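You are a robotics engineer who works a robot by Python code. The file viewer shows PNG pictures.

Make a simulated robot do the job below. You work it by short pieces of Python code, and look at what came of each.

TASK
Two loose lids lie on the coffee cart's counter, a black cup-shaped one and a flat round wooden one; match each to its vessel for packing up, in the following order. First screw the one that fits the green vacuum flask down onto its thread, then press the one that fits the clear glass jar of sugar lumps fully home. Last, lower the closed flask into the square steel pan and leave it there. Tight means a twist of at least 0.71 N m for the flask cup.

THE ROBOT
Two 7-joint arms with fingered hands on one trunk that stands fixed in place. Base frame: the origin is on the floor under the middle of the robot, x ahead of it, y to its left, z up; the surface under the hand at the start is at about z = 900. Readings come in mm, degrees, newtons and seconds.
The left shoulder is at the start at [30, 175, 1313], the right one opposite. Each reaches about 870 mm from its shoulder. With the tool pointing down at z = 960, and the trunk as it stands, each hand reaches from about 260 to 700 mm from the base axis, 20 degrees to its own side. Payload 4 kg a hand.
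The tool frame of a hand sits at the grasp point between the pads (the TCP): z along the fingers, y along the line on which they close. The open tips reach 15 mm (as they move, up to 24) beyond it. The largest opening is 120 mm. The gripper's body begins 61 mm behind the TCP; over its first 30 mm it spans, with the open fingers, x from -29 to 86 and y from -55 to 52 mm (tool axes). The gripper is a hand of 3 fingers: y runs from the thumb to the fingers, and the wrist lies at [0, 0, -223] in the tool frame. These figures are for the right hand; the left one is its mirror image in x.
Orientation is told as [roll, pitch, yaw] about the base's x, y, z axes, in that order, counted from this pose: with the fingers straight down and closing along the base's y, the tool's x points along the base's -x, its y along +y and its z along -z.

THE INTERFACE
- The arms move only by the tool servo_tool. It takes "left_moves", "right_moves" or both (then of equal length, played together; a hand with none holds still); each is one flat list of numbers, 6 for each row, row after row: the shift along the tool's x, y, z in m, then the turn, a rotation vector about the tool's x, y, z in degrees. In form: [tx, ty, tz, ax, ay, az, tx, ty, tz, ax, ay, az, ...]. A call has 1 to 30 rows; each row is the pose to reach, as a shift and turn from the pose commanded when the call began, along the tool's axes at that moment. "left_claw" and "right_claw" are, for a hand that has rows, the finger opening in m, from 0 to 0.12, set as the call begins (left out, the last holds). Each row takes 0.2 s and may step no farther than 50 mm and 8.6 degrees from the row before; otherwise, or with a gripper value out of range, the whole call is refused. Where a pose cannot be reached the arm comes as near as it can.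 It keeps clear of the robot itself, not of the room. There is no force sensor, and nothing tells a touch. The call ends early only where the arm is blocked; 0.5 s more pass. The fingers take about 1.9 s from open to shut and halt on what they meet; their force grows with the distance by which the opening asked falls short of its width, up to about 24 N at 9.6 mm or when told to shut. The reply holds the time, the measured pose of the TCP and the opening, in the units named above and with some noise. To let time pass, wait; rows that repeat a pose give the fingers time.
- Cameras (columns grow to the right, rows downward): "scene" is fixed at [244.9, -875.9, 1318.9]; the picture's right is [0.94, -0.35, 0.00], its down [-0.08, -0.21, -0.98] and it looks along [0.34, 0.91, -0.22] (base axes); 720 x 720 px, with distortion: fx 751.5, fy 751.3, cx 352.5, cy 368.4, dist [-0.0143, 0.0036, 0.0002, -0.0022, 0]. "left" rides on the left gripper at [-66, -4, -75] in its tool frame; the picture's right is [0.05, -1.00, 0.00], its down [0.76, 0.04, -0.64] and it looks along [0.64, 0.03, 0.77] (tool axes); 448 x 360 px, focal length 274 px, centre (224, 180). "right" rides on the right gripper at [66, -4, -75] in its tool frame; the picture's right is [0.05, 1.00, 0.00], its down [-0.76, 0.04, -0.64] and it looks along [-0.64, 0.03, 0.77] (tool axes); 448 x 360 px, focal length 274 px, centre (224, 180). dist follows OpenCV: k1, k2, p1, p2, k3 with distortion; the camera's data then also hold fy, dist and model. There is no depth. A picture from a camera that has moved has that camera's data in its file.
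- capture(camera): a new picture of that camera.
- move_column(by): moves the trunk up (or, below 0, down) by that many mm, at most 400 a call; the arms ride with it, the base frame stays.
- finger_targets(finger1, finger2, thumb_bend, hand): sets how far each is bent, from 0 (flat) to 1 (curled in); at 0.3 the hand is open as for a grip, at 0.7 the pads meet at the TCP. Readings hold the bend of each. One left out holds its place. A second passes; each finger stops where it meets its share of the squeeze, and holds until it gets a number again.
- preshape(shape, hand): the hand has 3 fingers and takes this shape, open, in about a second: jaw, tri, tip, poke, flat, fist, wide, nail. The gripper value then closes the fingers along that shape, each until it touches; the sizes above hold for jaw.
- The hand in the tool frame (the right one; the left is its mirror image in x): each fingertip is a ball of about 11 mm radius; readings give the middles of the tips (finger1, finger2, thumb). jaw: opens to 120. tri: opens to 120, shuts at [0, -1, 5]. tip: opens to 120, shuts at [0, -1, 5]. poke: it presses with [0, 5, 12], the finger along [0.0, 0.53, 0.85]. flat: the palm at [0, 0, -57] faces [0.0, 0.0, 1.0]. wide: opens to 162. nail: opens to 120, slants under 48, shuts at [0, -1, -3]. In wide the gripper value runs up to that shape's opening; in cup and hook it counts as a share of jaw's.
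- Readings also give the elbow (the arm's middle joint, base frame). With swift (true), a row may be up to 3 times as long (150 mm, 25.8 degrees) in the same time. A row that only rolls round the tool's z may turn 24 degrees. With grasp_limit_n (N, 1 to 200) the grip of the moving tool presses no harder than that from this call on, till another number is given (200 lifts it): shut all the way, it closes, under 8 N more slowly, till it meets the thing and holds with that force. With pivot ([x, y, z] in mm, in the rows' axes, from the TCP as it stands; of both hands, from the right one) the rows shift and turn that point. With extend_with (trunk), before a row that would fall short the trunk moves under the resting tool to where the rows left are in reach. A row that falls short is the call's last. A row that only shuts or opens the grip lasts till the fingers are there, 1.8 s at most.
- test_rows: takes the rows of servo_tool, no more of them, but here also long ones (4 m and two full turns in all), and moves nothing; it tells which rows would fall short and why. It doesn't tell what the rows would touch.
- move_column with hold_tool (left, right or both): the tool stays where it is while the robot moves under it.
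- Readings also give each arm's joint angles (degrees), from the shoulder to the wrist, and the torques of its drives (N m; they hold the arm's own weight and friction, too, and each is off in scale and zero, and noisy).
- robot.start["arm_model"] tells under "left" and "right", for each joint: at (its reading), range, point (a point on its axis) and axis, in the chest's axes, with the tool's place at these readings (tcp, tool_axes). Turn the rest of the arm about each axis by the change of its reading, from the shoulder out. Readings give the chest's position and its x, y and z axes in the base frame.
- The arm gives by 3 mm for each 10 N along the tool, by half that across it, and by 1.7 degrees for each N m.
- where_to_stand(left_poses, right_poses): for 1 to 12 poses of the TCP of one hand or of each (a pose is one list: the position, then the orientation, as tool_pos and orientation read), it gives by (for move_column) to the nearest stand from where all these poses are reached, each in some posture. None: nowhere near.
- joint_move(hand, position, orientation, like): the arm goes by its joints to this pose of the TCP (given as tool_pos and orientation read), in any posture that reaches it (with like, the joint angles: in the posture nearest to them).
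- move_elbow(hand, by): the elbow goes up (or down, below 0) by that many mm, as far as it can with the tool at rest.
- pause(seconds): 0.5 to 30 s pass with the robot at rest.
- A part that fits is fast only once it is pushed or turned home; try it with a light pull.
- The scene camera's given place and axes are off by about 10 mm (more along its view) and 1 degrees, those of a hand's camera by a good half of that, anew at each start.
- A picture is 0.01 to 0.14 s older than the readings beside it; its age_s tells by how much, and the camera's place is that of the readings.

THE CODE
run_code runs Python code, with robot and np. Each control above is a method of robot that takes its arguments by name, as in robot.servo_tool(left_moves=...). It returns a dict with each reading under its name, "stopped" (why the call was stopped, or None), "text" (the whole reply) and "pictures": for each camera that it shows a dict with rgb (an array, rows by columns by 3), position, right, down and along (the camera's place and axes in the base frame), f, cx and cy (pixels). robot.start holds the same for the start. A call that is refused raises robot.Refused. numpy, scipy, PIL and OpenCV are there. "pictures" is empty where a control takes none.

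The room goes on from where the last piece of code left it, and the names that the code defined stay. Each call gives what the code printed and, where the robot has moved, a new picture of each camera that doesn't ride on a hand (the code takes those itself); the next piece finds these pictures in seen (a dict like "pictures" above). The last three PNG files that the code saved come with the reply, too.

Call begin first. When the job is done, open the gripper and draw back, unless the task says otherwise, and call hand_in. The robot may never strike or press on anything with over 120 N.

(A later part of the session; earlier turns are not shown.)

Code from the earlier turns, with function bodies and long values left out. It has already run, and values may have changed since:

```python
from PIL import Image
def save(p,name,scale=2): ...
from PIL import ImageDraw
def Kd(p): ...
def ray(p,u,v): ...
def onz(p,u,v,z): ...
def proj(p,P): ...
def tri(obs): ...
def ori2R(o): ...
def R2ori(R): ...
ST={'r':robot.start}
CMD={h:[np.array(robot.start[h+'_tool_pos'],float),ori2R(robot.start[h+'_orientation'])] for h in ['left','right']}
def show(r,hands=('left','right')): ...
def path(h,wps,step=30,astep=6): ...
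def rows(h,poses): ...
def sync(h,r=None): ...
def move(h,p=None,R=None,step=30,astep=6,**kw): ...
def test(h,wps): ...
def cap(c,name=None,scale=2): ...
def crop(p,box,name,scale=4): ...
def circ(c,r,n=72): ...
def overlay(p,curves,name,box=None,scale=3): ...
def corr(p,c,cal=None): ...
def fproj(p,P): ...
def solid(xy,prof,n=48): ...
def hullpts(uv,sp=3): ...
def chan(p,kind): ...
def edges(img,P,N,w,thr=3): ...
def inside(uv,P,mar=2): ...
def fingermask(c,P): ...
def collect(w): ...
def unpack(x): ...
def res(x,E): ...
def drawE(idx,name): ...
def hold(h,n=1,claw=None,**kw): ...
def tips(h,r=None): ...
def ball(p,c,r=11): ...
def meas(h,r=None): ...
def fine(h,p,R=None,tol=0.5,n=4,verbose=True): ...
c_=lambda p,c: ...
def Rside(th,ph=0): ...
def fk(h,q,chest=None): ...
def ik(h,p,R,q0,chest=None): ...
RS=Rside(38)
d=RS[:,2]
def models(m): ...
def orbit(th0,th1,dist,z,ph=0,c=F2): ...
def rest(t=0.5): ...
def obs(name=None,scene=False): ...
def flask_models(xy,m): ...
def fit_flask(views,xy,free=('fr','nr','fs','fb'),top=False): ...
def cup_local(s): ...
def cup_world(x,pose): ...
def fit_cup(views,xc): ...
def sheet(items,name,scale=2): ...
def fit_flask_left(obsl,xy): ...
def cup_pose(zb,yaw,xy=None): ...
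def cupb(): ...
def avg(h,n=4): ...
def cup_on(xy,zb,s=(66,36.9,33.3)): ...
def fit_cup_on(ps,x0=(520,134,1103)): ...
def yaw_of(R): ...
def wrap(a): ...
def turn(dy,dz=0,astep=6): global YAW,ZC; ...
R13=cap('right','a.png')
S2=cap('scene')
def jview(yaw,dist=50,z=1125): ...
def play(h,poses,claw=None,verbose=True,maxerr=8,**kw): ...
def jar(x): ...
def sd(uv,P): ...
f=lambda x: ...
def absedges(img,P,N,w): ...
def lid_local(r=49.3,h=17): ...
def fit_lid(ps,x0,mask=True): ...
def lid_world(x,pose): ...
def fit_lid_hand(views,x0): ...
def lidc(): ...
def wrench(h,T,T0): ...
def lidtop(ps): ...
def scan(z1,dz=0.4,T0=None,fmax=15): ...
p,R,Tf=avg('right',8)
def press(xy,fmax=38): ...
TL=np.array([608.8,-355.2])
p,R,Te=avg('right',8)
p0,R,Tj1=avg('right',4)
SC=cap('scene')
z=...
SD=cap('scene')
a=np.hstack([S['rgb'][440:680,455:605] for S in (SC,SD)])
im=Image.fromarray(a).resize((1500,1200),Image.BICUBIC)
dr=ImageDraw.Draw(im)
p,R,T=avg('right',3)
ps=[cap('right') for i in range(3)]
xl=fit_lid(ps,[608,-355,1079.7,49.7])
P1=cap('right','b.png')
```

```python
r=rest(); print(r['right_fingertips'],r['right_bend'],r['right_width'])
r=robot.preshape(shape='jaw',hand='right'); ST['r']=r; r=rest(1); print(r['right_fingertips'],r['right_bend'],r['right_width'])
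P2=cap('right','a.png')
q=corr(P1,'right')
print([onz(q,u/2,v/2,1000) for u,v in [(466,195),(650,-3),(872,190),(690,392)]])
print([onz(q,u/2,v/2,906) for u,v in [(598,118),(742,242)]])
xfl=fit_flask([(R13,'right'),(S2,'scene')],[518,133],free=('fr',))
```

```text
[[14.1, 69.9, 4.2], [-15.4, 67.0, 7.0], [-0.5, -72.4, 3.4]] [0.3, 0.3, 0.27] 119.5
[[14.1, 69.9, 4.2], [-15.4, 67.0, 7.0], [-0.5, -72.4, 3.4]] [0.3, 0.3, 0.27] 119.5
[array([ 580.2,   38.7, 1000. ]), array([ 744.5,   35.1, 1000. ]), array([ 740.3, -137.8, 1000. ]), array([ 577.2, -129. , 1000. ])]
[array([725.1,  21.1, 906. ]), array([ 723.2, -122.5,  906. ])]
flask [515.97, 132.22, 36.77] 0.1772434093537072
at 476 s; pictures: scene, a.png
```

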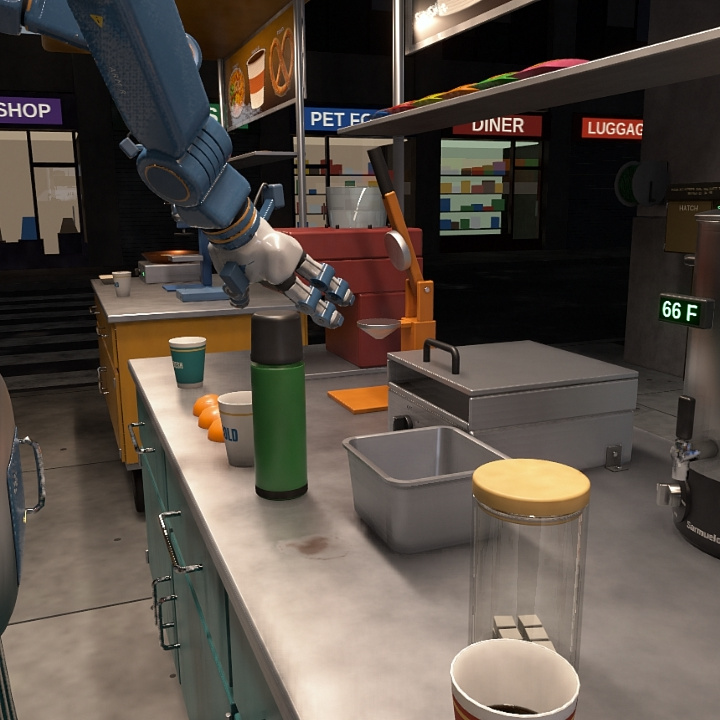

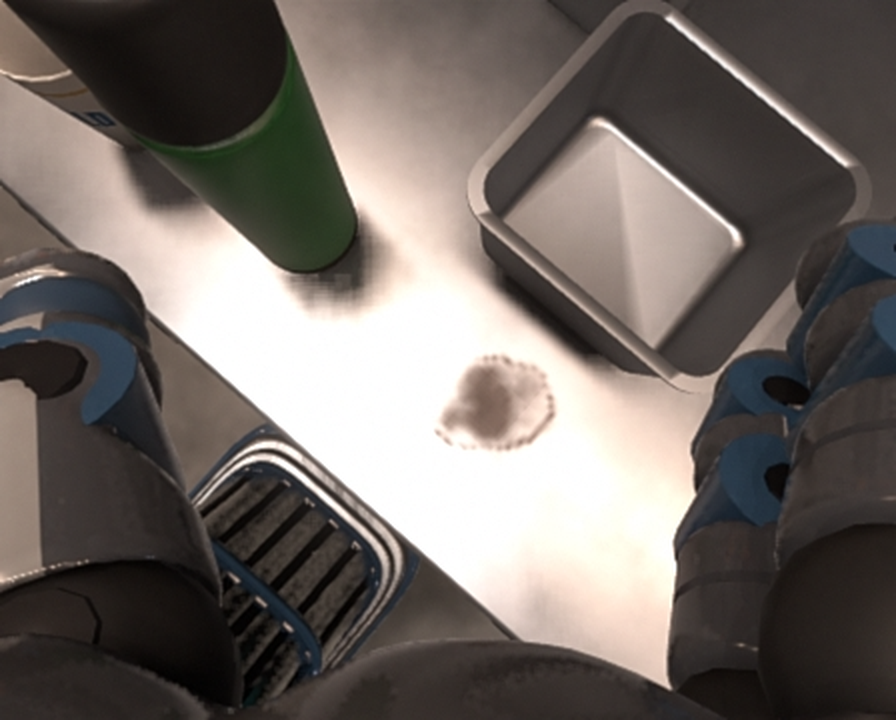

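```python
r=robot.preshape(shape='wide',hand='right'); r=rest(1); print(r['right_fingertips'],r['right_bend'],r['right_width'])
r=robot.preshape(shape='jaw',hand='right'); r=rest(1); print(r['right_fingertips'],r['right_bend'],r['right_width'])
P2=cap('right','a.png')
FF=np.array([516.0,132.0,1068])
wp=[(FF-d*115+[0,0,40],RS),(FF-d*80,RS),(FF-d*3,RS)]
test('right',wp)
q=np.array(r['right_joint angles'])
for p,R in path('right',wp,40,12):
    q,e=ik('right',p,R,q); print(p,q,round(e,1),fk('right',q)[2][3])
```

```text
[[14.6, 87.8, -8.0], [-14.7, 90.4, -10.2], [-0.3, -90.6, -11.8]] [0.0, 0.0, 0.0] 160.3
[[15.5, 71.2, 5.7], [-14.9, 71.0, 5.0], [-0.9, -72.4, 2.5]] [0.3, 0.3, 0.3] 120.0
every row is in reach
right fingertips at the last pose, as now bent (base frame): [[559.0, 76.0, 1084.0], [559.0, 76.0, 1054.0], [469.0, 188.0, 1069.0]]
[ 473.8    0.3 1177. ] [ 36.2  48.4  53.5 136.6  23.4 -37.3  10.3] 0.0 [ 259.5 -369.9 1459.8]
[ 457.7   20.6 1154. ] [ 40.9  64.6  52.1 140.7   1.  -51.9  12.4] 0.0 [ 283.3 -388.  1365.7]
[ 441.5   40.9 1131. ] [ 43.8  79.6  45.7 139.9 -22.  -60.1  11.9] 0.0 [ 287.6 -386.  1273.4]
[ 425.4   61.2 1108. ] [ 45.6  91.9  38.  134.2 -45.1 -63.7  14.6] 0.0 [ 278.2 -370.  1199.5]
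[ 439.2   72.  1088. ] [ 44.2  94.6  37.6 128.8 -46.7 -62.1  16.6] 0.0 [ 281.9 -357.4 1187.4]
[ 453.    82.7 1068. ] [ 42.7  97.3  37.3 123.2 -48.4 -60.4  18.8] 0.0 [ 285.1 -344.1 1175.8]
[ 483.3  106.5 1068. ] [ 38.2  98.9  40.7 116.8 -45.5 -57.9  20. ] 0.0 [ 299.9 -320.1 1176.7]
[ 513.6  130.2 1068. ] [ 33.7 100.4  43.6 109.7 -43.4 -55.   21.5] 0.0 [ 312.6 -294.9 1178. ]
at 480 s; pictures: scene, a.png
```

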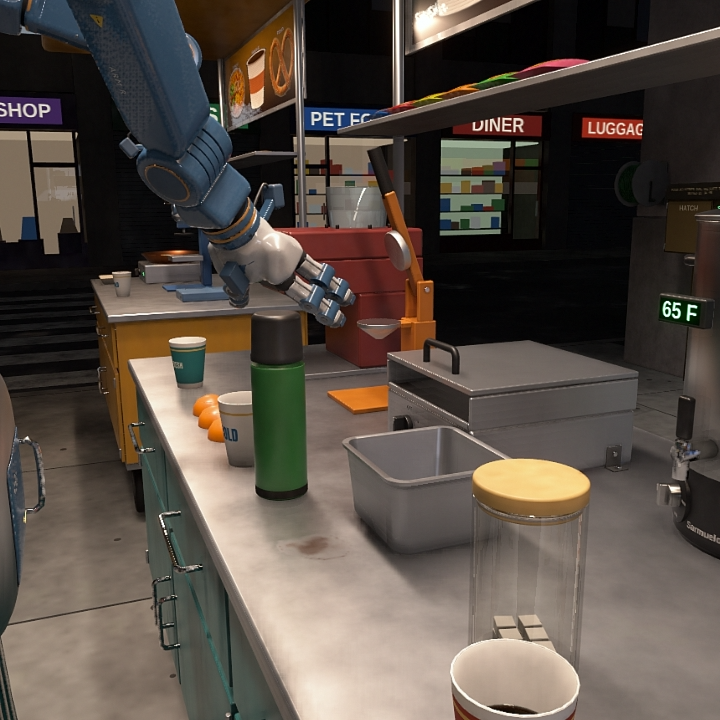

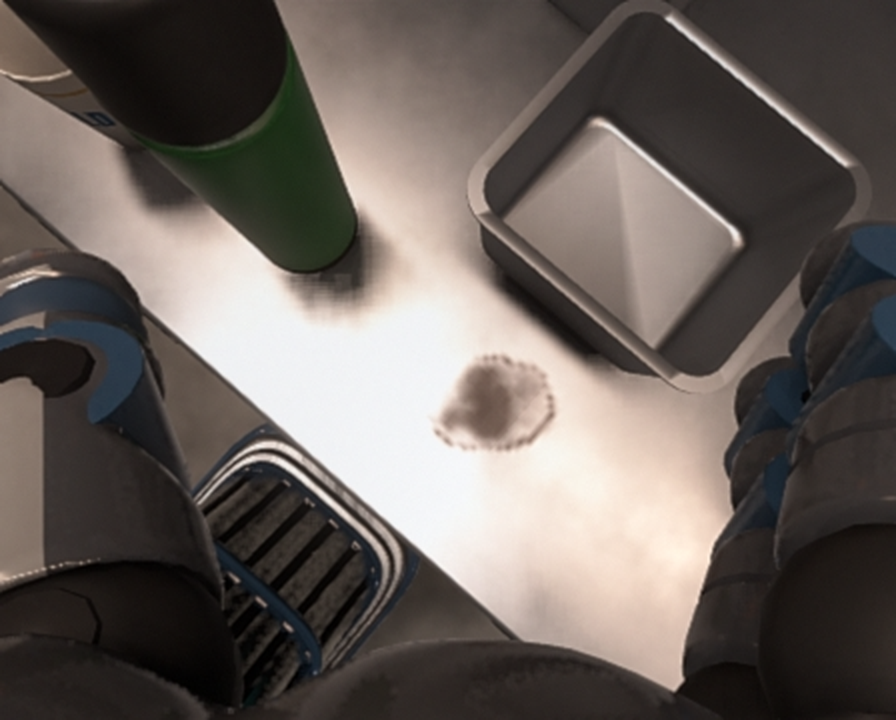

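```python
play('right',path('right',wp[:2],20,5))
play('right',path('right',wp[2:],15),claw=105)
p=cap('right'); pm,Rm=meas('right'); print('flask in tool',Rm.T@(FF-pm))
sheet([(p,'right',[solid(FF[:2],[(904,37),(1094,37)])])],'a.png')
```

```text
right pos [ 451.3   81.3 1067.7] ori [-133.7, 89.8, 84.7] w 120.0 err [-1.7 -1.4 -0.3] rot err(tool) [0.4, 0.14, 0.15] 
   q [46.1, 99.1, 38.6, 123.5, -49.8, -57.1, 16.9] tq [-2.83, -10.16, 7.17, 3.13, -1.05, -0.36, -0.08] elb [271.3, -351.7, 1163.9]
stopped None t 482.8 chest [0.2, 0.4, 1314.0]
right pos [ 512.2  128.1 1068.4] ori [-129.0, 89.7, 89.4] w 105.5 err [-1.4 -2.1  0.4] rot err(tool) [0.4, 0.19, 0.23] 
   q [36.7, 102.3, 45.1, 110.0, -44.8, -52.3, 19.4] tq [-3.98, -11.66, 7.81, 2.69, -1.02, -0.4, -0.1] elb [303.6, -300.9, 1168.9]
stopped None t 484.4 chest [0.2, 0.4, 1314.0]
flask in tool [-0.4 -0.7  5.4]
at 484 s; pictures: scene, a.png
```

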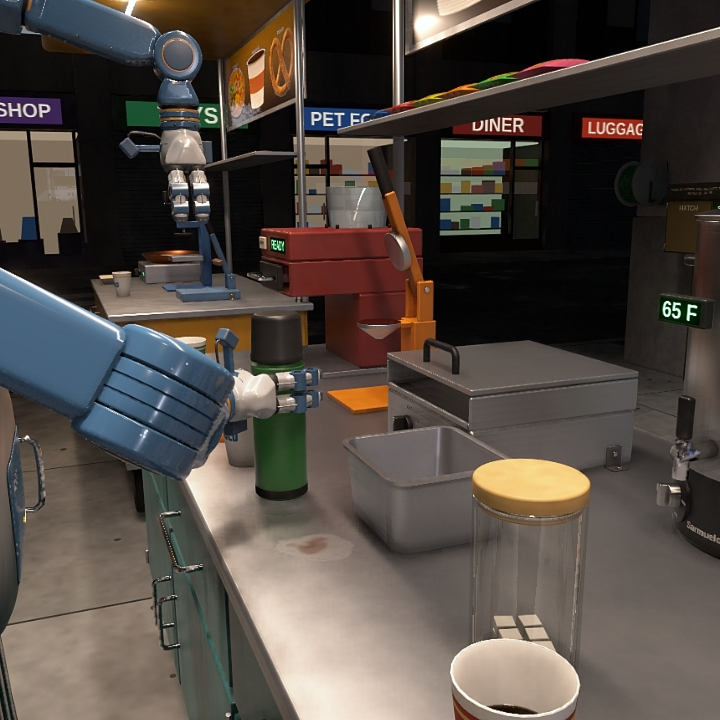

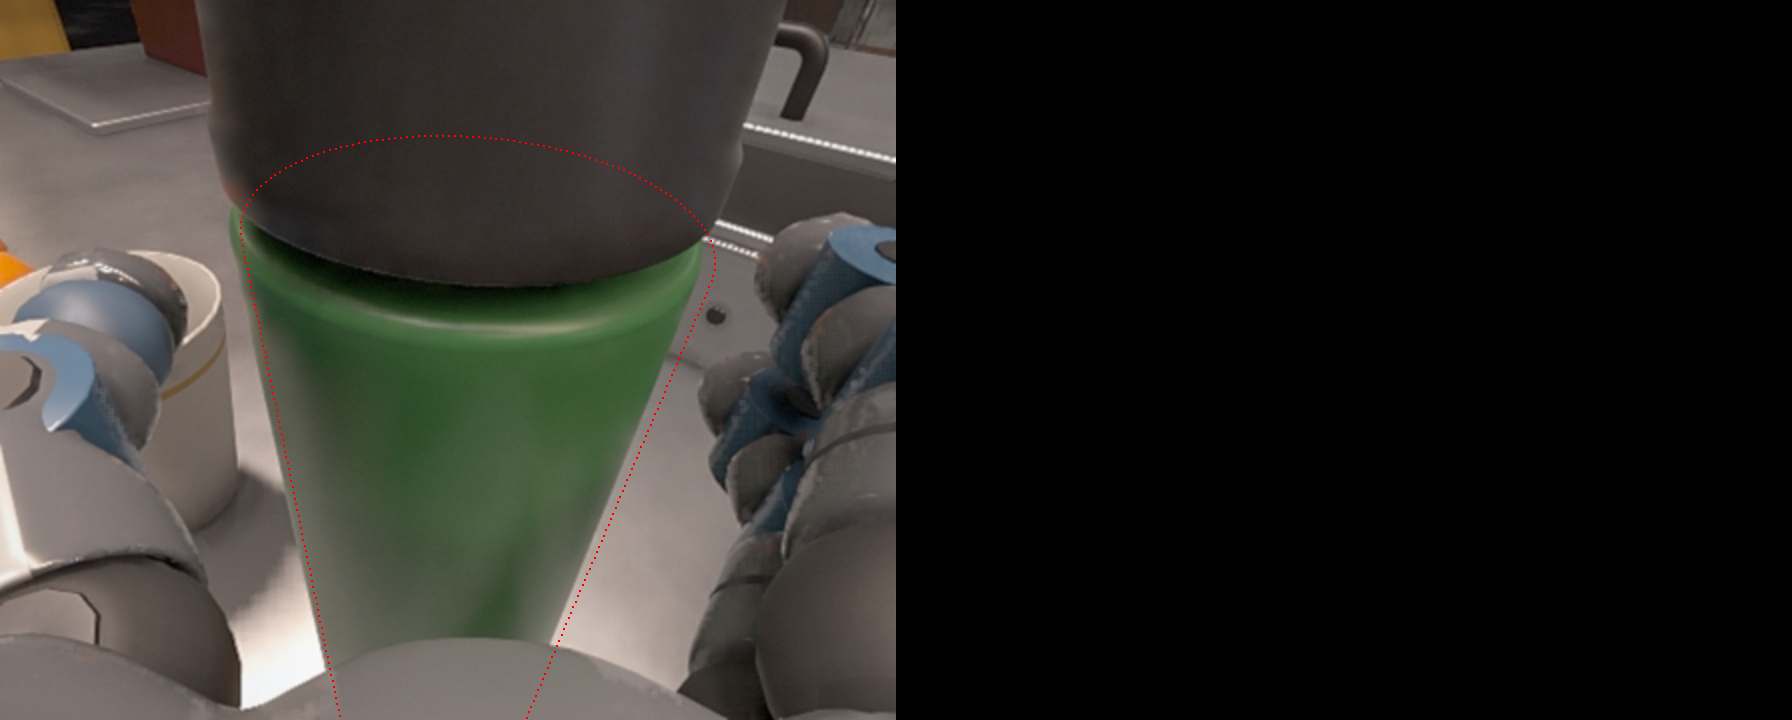

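```python
move('right',FF-d*1.5+[-0.6,0.8,-1],RS,step=3)
hold('right',8,claw=0,grasp_limit_n=4,verbose=False)
hold('right',4,claw=0,grasp_limit_n=200)
print(ST['r']['right_fingertips'])
ZG=meas('right')[0][2]; A0=cap('right','a.png')
move('right',CMD['right'][0]+[0,0,20],None,step=5,verbose=False)
move('right',CMD['right'][0]+[0,0,110],None,step=15)
A1=cap('right','b.png')
PC=np.array([659.5,-47.5]); R15=Rside(18)
wp=[(np.r_[PC,1197]-R15[:,2]*3.5,R15),(np.r_[PC,1068]-R15[:,2]*3.5,R15)]
test('right',wp)
q=np.array(ST['r']['right_joint angles'])
for p,R in path('right',wp,70,12):
    q,e=ik('right',p,R,q); print(p,q,round(e,1),fk('right',q)[2][3])
```

```text
right pos [ 512.   127.4 1068. ] ori [-126.8, 89.8, 91.8] w 106.0 err [-2.2 -4.5  1. ] rot err(tool) [0.6, 0.12, 0.16] 
   q [36.5, 102.4, 45.2, 109.8, -44.8, -52.2, 19.5] tq [-5.1, -11.3, 8.39, 2.63, -0.93, -0.26, 0.0] elb [299.9, -298.1, 1165.5]
stopped None t 484.8 chest [0.2, 0.4, 1314.0]
right pos [ 511.9  127.6 1068.3] ori [-125.5, 89.8, 93.0] w 65.0 err [-2.3 -4.3  1.3] rot err(tool) [0.5, 0.12, 0.16] 
   q [36.5, 102.4, 45.2, 109.8, -44.7, -52.2, 19.5] tq [-3.81, -11.33, 7.74, 1.88, -1.0, -0.47, -0.05] elb [299.9, -298.1, 1165.5]
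stopped None t 489.1 chest [-0.0, 0.4, 1314.0]
[[15.1, 44.4, 5.2], [-14.5, 43.6, 4.9], [-0.3, -43.7, 2.9]]
right pos [ 510.6  132.  1198.8] ori [-106.0, 89.8, 112.3] w 65.0 err [-3.6  0.1  1.8] rot err(tool) [0.3, 0.05, 0.19] 
   q [31.4, 88.1, 56.8, 123.4, -21.6, -57.2, 10.3] tq [-5.01, -12.6, 10.7, 1.41, -1.94, -0.32, -0.08] elb [332.3, -309.6, 1255.6]
stopped None t 492.3 chest [1.4, 0.2, 1312.3]
every row is in reach
right fingertips at the last pose, as now bent (base frame): [[673.0, -89.0, 1083.0], [673.0, -89.0, 1053.0], [644.0, -6.0, 1069.0]]
[ 549.7   86.8 1197. ] [ 35.6  86.2  57.5 121.  -21.7 -55.9  11.6] 0.0 [ 319.7 -334.7 1257.5]
[ 585.2   41.6 1197. ] [ 39.1  84.4  58.5 117.9 -21.7 -54.   13.1] 0.0 [ 308.7 -354.5 1261.9]
[ 620.7   -3.5 1197. ] [ 41.8  83.   59.5 113.7 -21.5 -51.9  14.6] 0.0 [ 299.6 -368.8 1265.5]
[ 656.2  -48.6 1197. ] [ 43.5  82.2  60.5 108.4 -21.2 -49.7  16. ] 0.0 [ 293.4 -377.7 1268.2]
[ 656.2  -48.6 1132.5] [ 45.   90.   56.6 103.1 -31.8 -48.4  19.6] 0.0 [ 287.6 -369.  1220.7]
[ 656.2  -48.6 1068. ] [ 45.9  97.5  53.1  95.5 -42.9 -46.6  25.5] 0.0 [ 279.3 -354.5 1178.3]
at 492 s; pictures: scene, a.png, b.png
```

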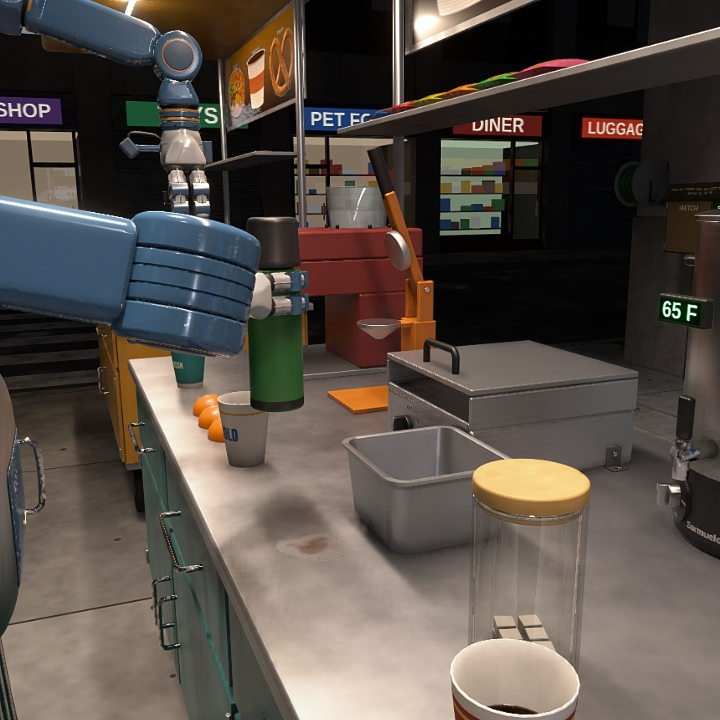

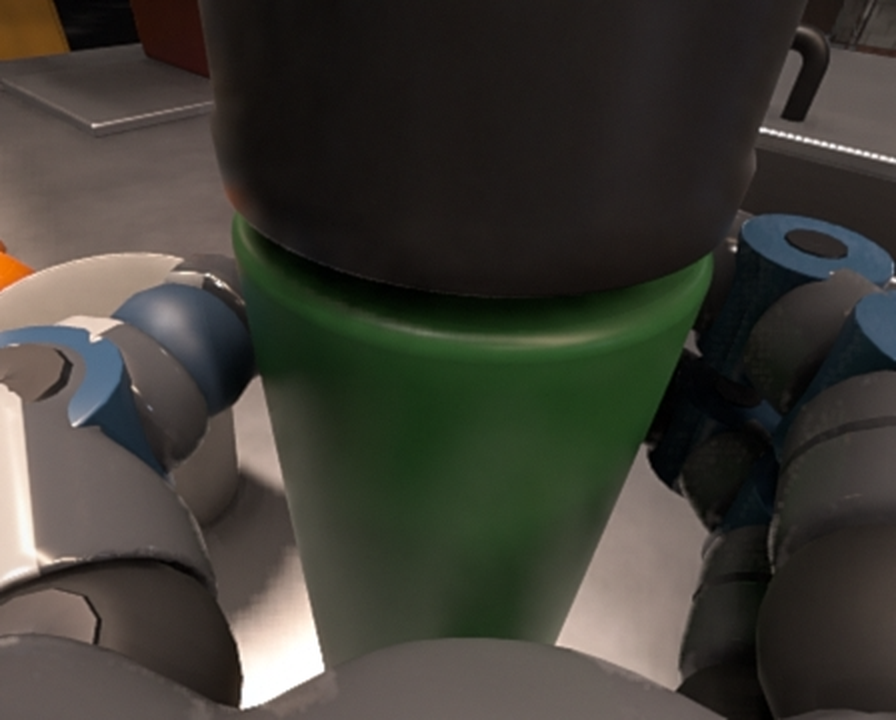

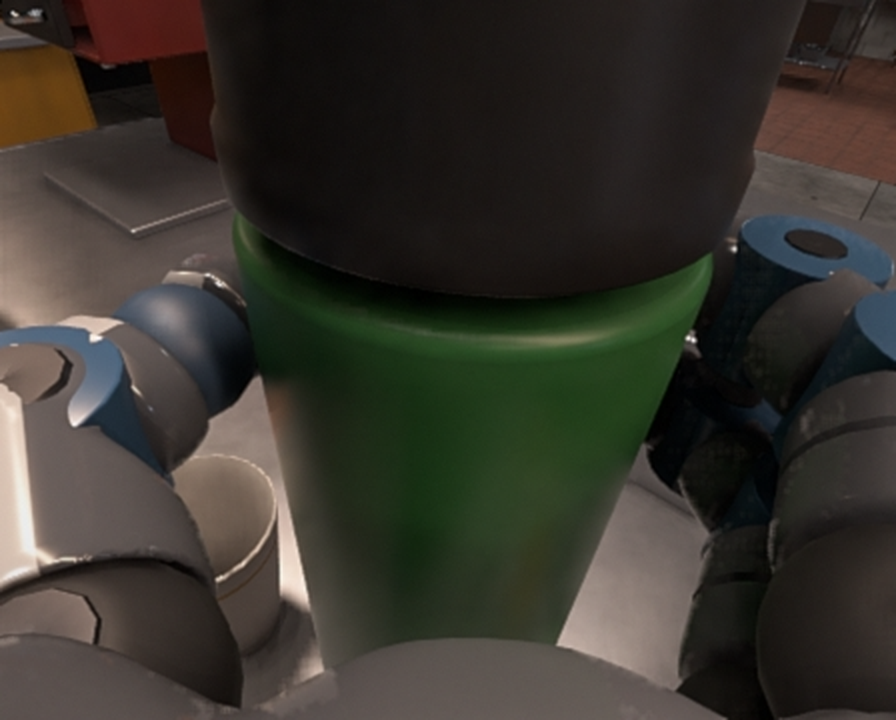

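```python
CMD['right'][0]=CMD['right'][0]+[-2,-1.5,0.8]
move('right',*wp[0],step=15,astep=3)
s1=cap('scene')
move('right',wp[1][0]+[0,0,40],None,step=12)
s2=cap('scene'); cap('right','b.png')
a=np.hstack([S['rgb'][200:570,300:560] for S in (s1,s2)]); Image.fromarray(a).resize((1560,1110),Image.BICUBIC).save('a.png')
```

```text
right pos [ 656.6  -50.1 1195.6] ori [-115.7, 89.7, 82.5] w 65.0 err [ 0.4 -1.5 -1.4] rot err(tool) [0.2, 0.13, 0.27] 
   q [43.8, 82.3, 60.6, 108.1, -21.8, -49.1, 16.5] tq [-6.12, -15.63, 10.84, 0.85, -1.51, -0.6, -0.03] elb [290.8, -377.7, 1266.7]
stopped None t 496.5 chest [-0.3, -0.0, 1313.6]
right pos [ 656.3  -48.2 1106. ] ori [-119.1, 89.7, 79.2] w 65.0 err [ 0.1  0.4 -2. ] rot err(tool) [0.3, 0.15, 0.26] 
   q [46.0, 94.1, 55.9, 100.1, -36.9, -46.8, 21.2] tq [-4.96, -15.61, 10.01, 1.81, -1.47, -0.66, -0.01] elb [280.8, -364.9, 1197.4]
stopped None t 498.5 chest [2.3, 0.3, 1316.0]
at 499 s; pictures: scene, b.png, a.png
```

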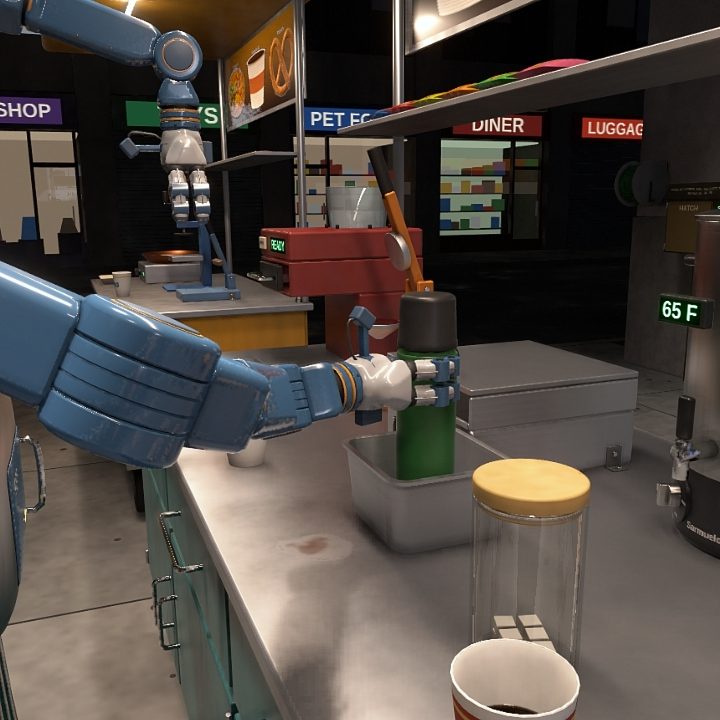

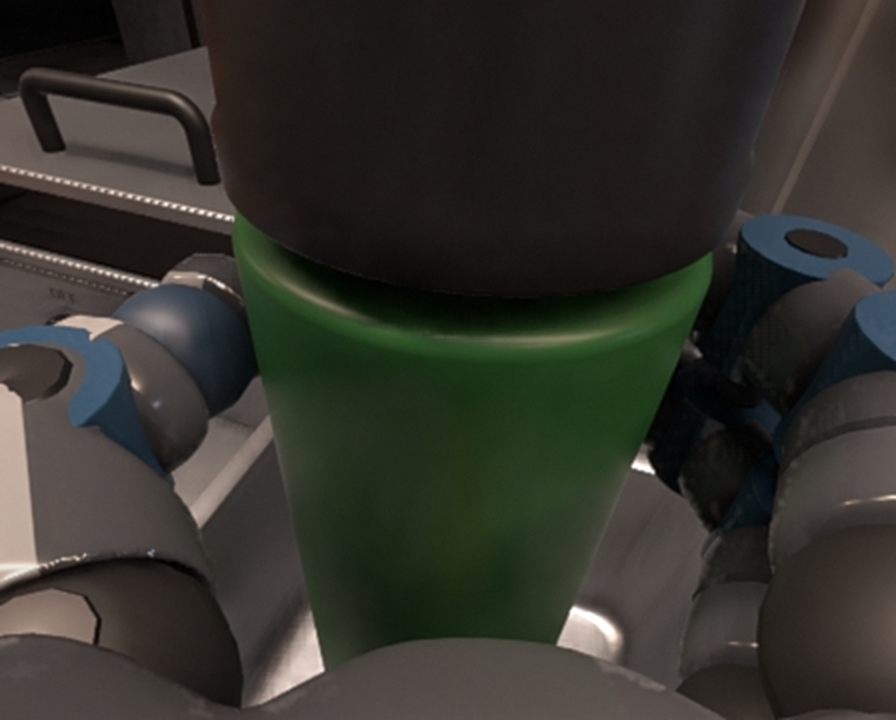

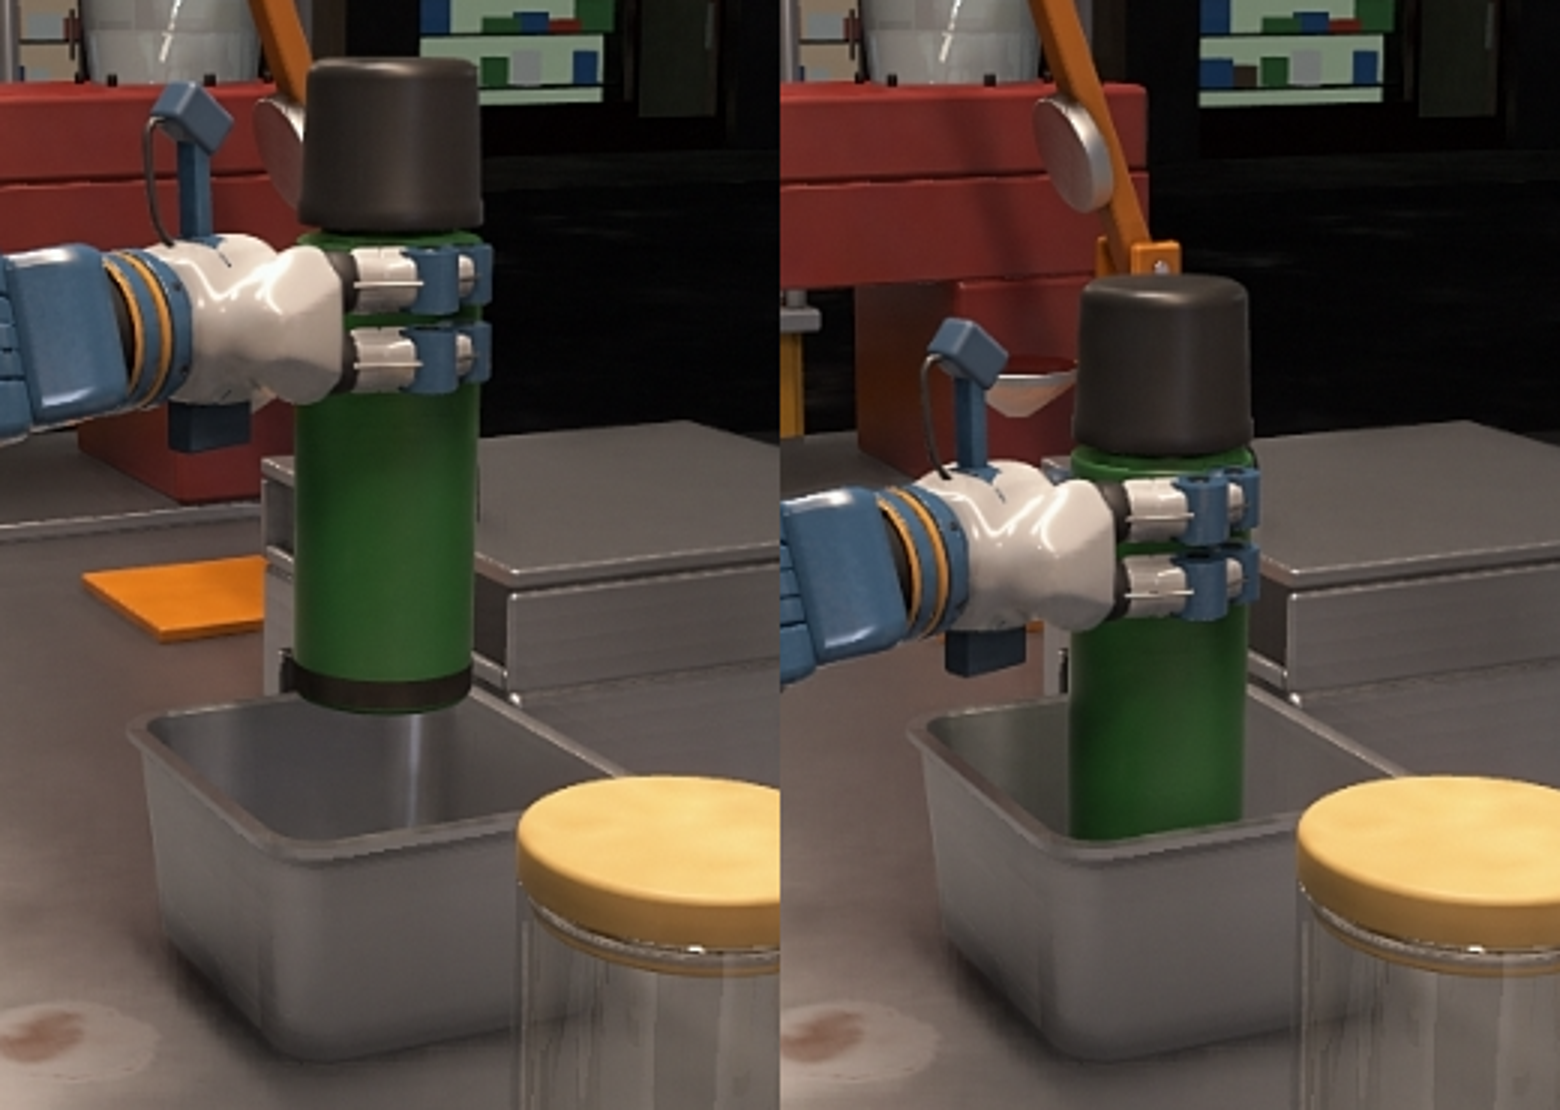

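```python
XY=wp[1][0][:2]
move('right',np.r_[XY,1080],None,step=6,verbose=False)
p,R,Tp=avg('right',4); print(p)
for z in [1076,1074,1072,1070.5,1069,1067.5,1066]:
    move('right',np.r_[XY,z],None,step=1,verbose=False)
    p,R,T=avg('right',3); Fw=wrench('right',T,Tp); print(z,p,Fw)
    if Fw[2]<-3.3: break
crop(cap('scene'),(300,280,560,570),'a.png',4)
```

```text
[ 656.1  -47.6 1079. ]
1076 [ 656.9  -46.  1074.7] [0.4 0.  0.2]
1074 [ 656.9  -46.7 1073. ] [ 0.9  0.5 -0.5]
1072 [ 655.8  -46.2 1072.6] [-0.1 -0.8 -3.8]
at 509 s; pictures: scene, a.png
```

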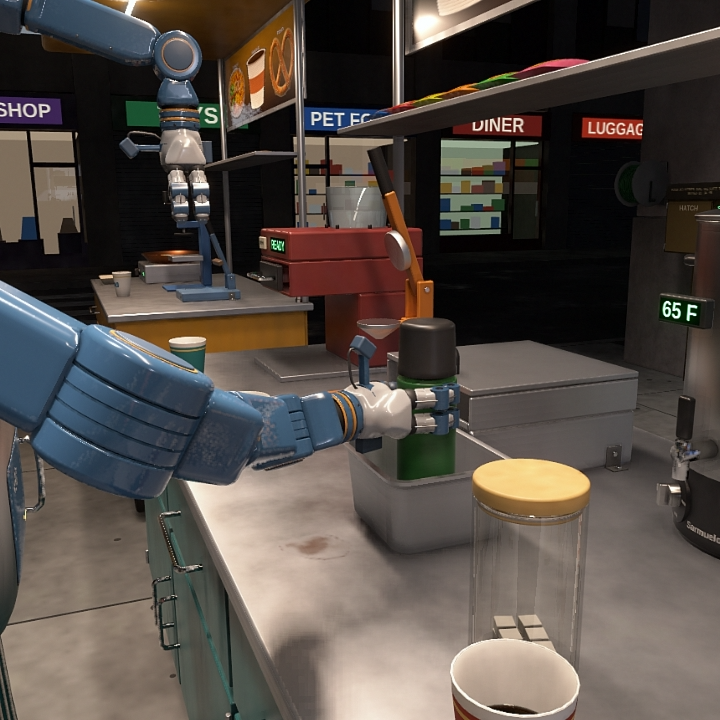

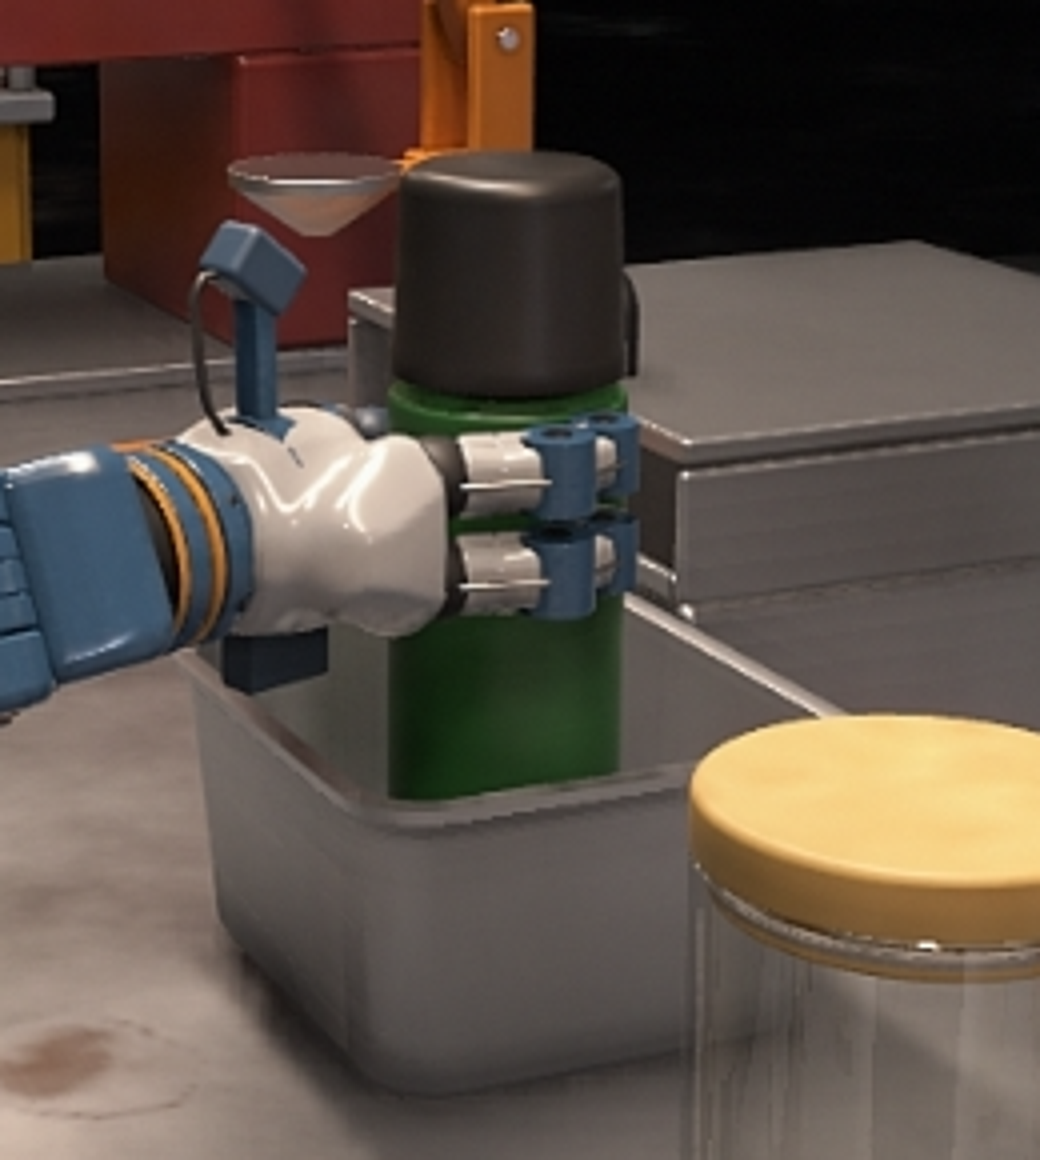

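```python
hold('right',4,claw=76,verbose=False)
hold('right',4,claw=115,verbose=False)
P0=CMD['right'][0].copy(); d2=R15[:,2]
play('right',path('right',[(P0-d2*75+[0,0,20],R15),(P0-d2*110+[0,0,110],R15)],15))
cap('right','a.png')
move('right',P0-d2*130+[0,0,190],Rside(18,20),step=20,astep=4)
cap('right','b.png'); rest(3)
SZ=cap('scene'); crop(SZ,(150,280,650,720),'c.png',3)
```

```text
right pos [ 553.6  -82.6 1182.7] ori [-120.8, 89.7, 77.6] w 115.5 err [ 2.  -0.   0.7] rot err(tool) [0.4, 0.15, 0.26] 
   q [57.8, 81.3, 57.7, 129.5, -27.7, -57.6, 13.3] tq [-3.65, -11.6, 7.58, 1.21, -1.2, -0.12, -0.03] elb [235.4, -430.5, 1253.5]
stopped None t 515.7 chest [1.3, 0.4, 1313.7]
right pos [ 533.4  -90.1 1263.4] ori [-0.6, 70.2, -162.2] w 115.5 err [ 0.9 -1.3  1.4] rot err(tool) [0.41, 0.2, 0.07] 
   q [53.7, 51.8, 72.3, 136.4, 22.5, -51.8, 8.7] tq [-3.26, -11.84, 7.23, -2.39, -1.05, -0.21, -0.06] elb [214.2, -428.4, 1431.6]
stopped None t 517.2 chest [1.2, 0.0, 1313.6]
at 520 s; pictures: scene, a.png, b.png, c.png
```

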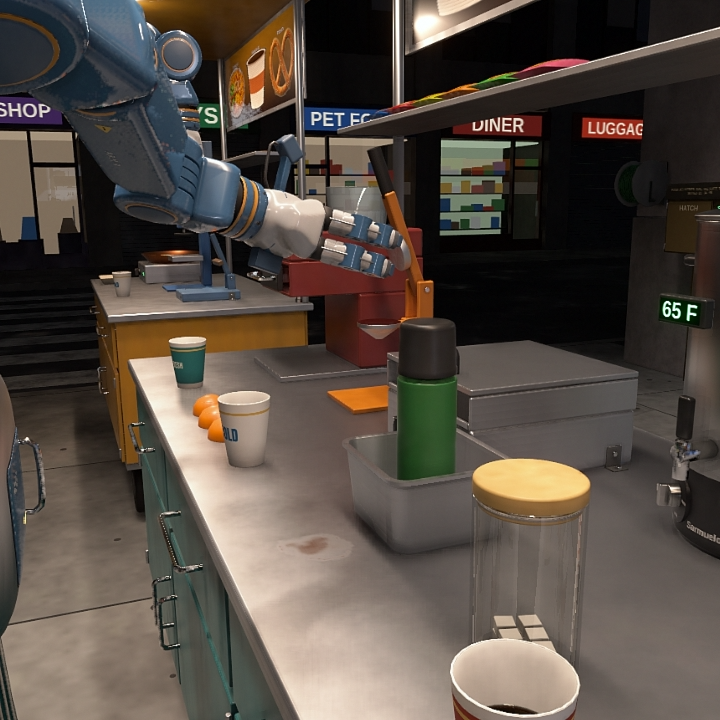

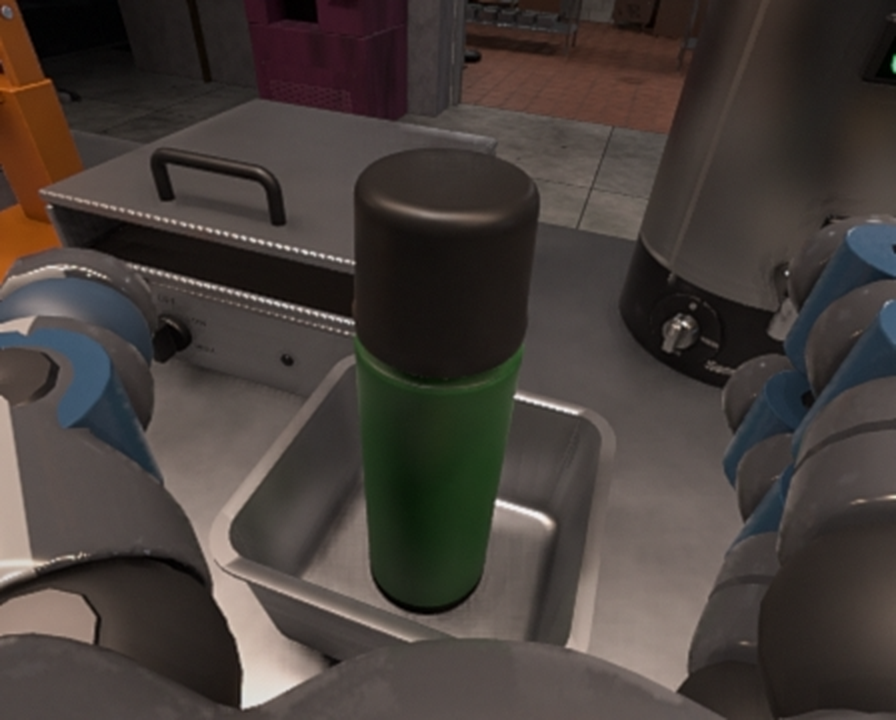

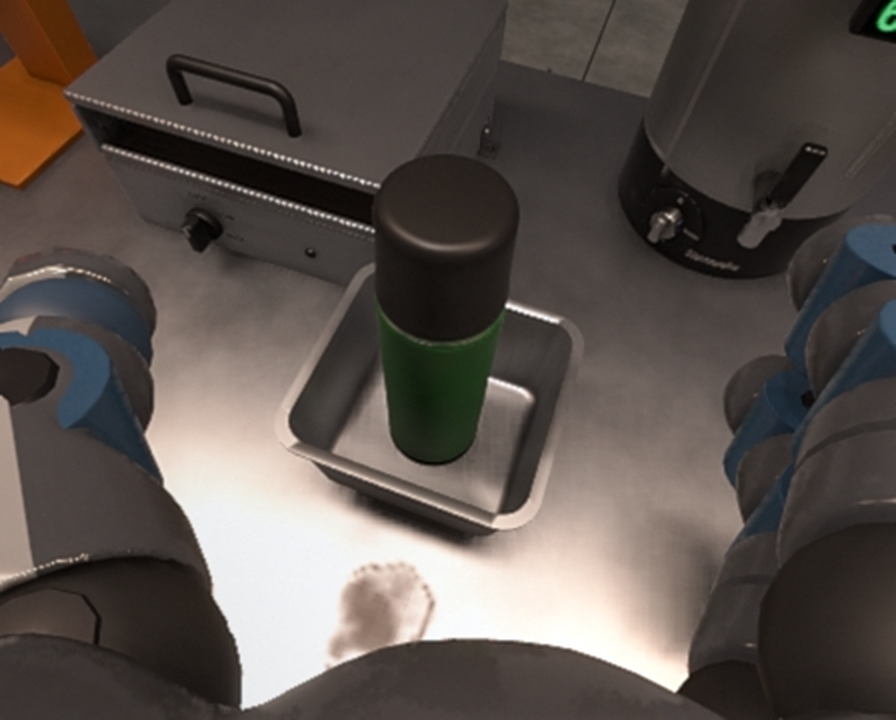

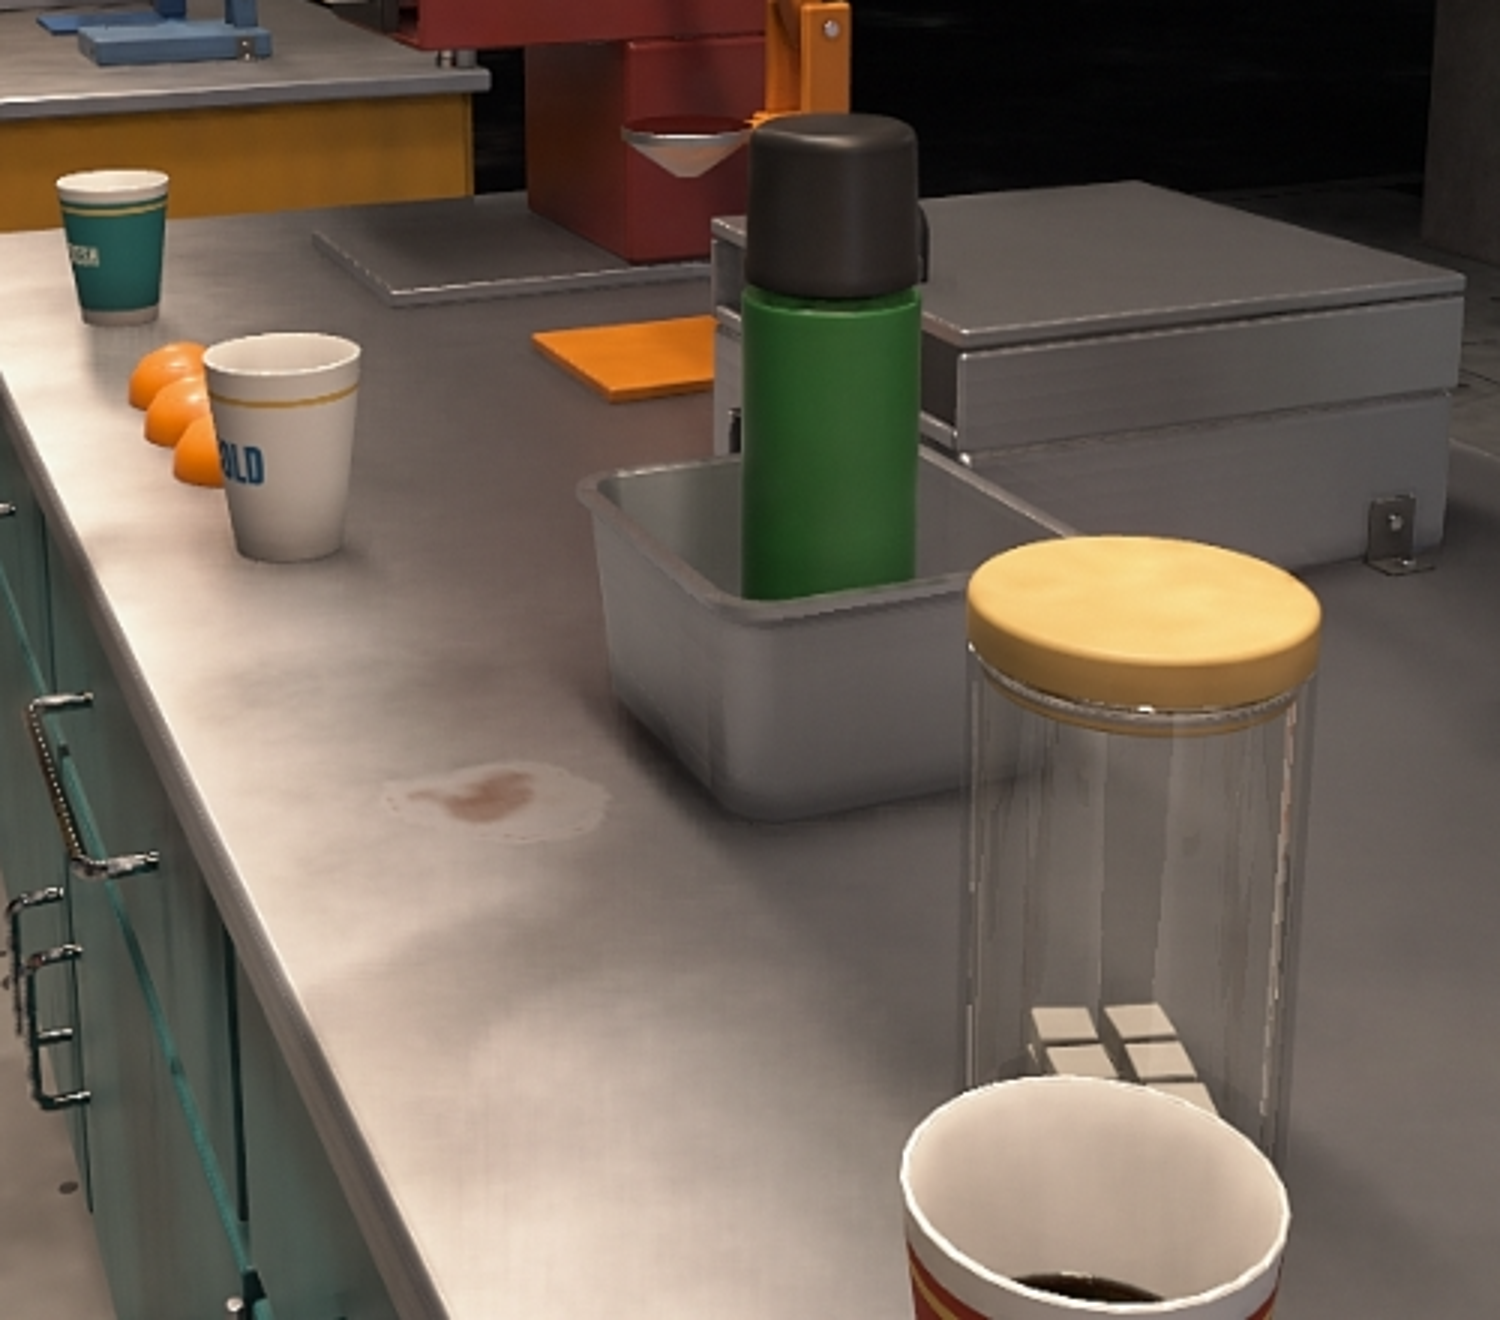

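Request:
hand_in()

```text
Handed in.
```

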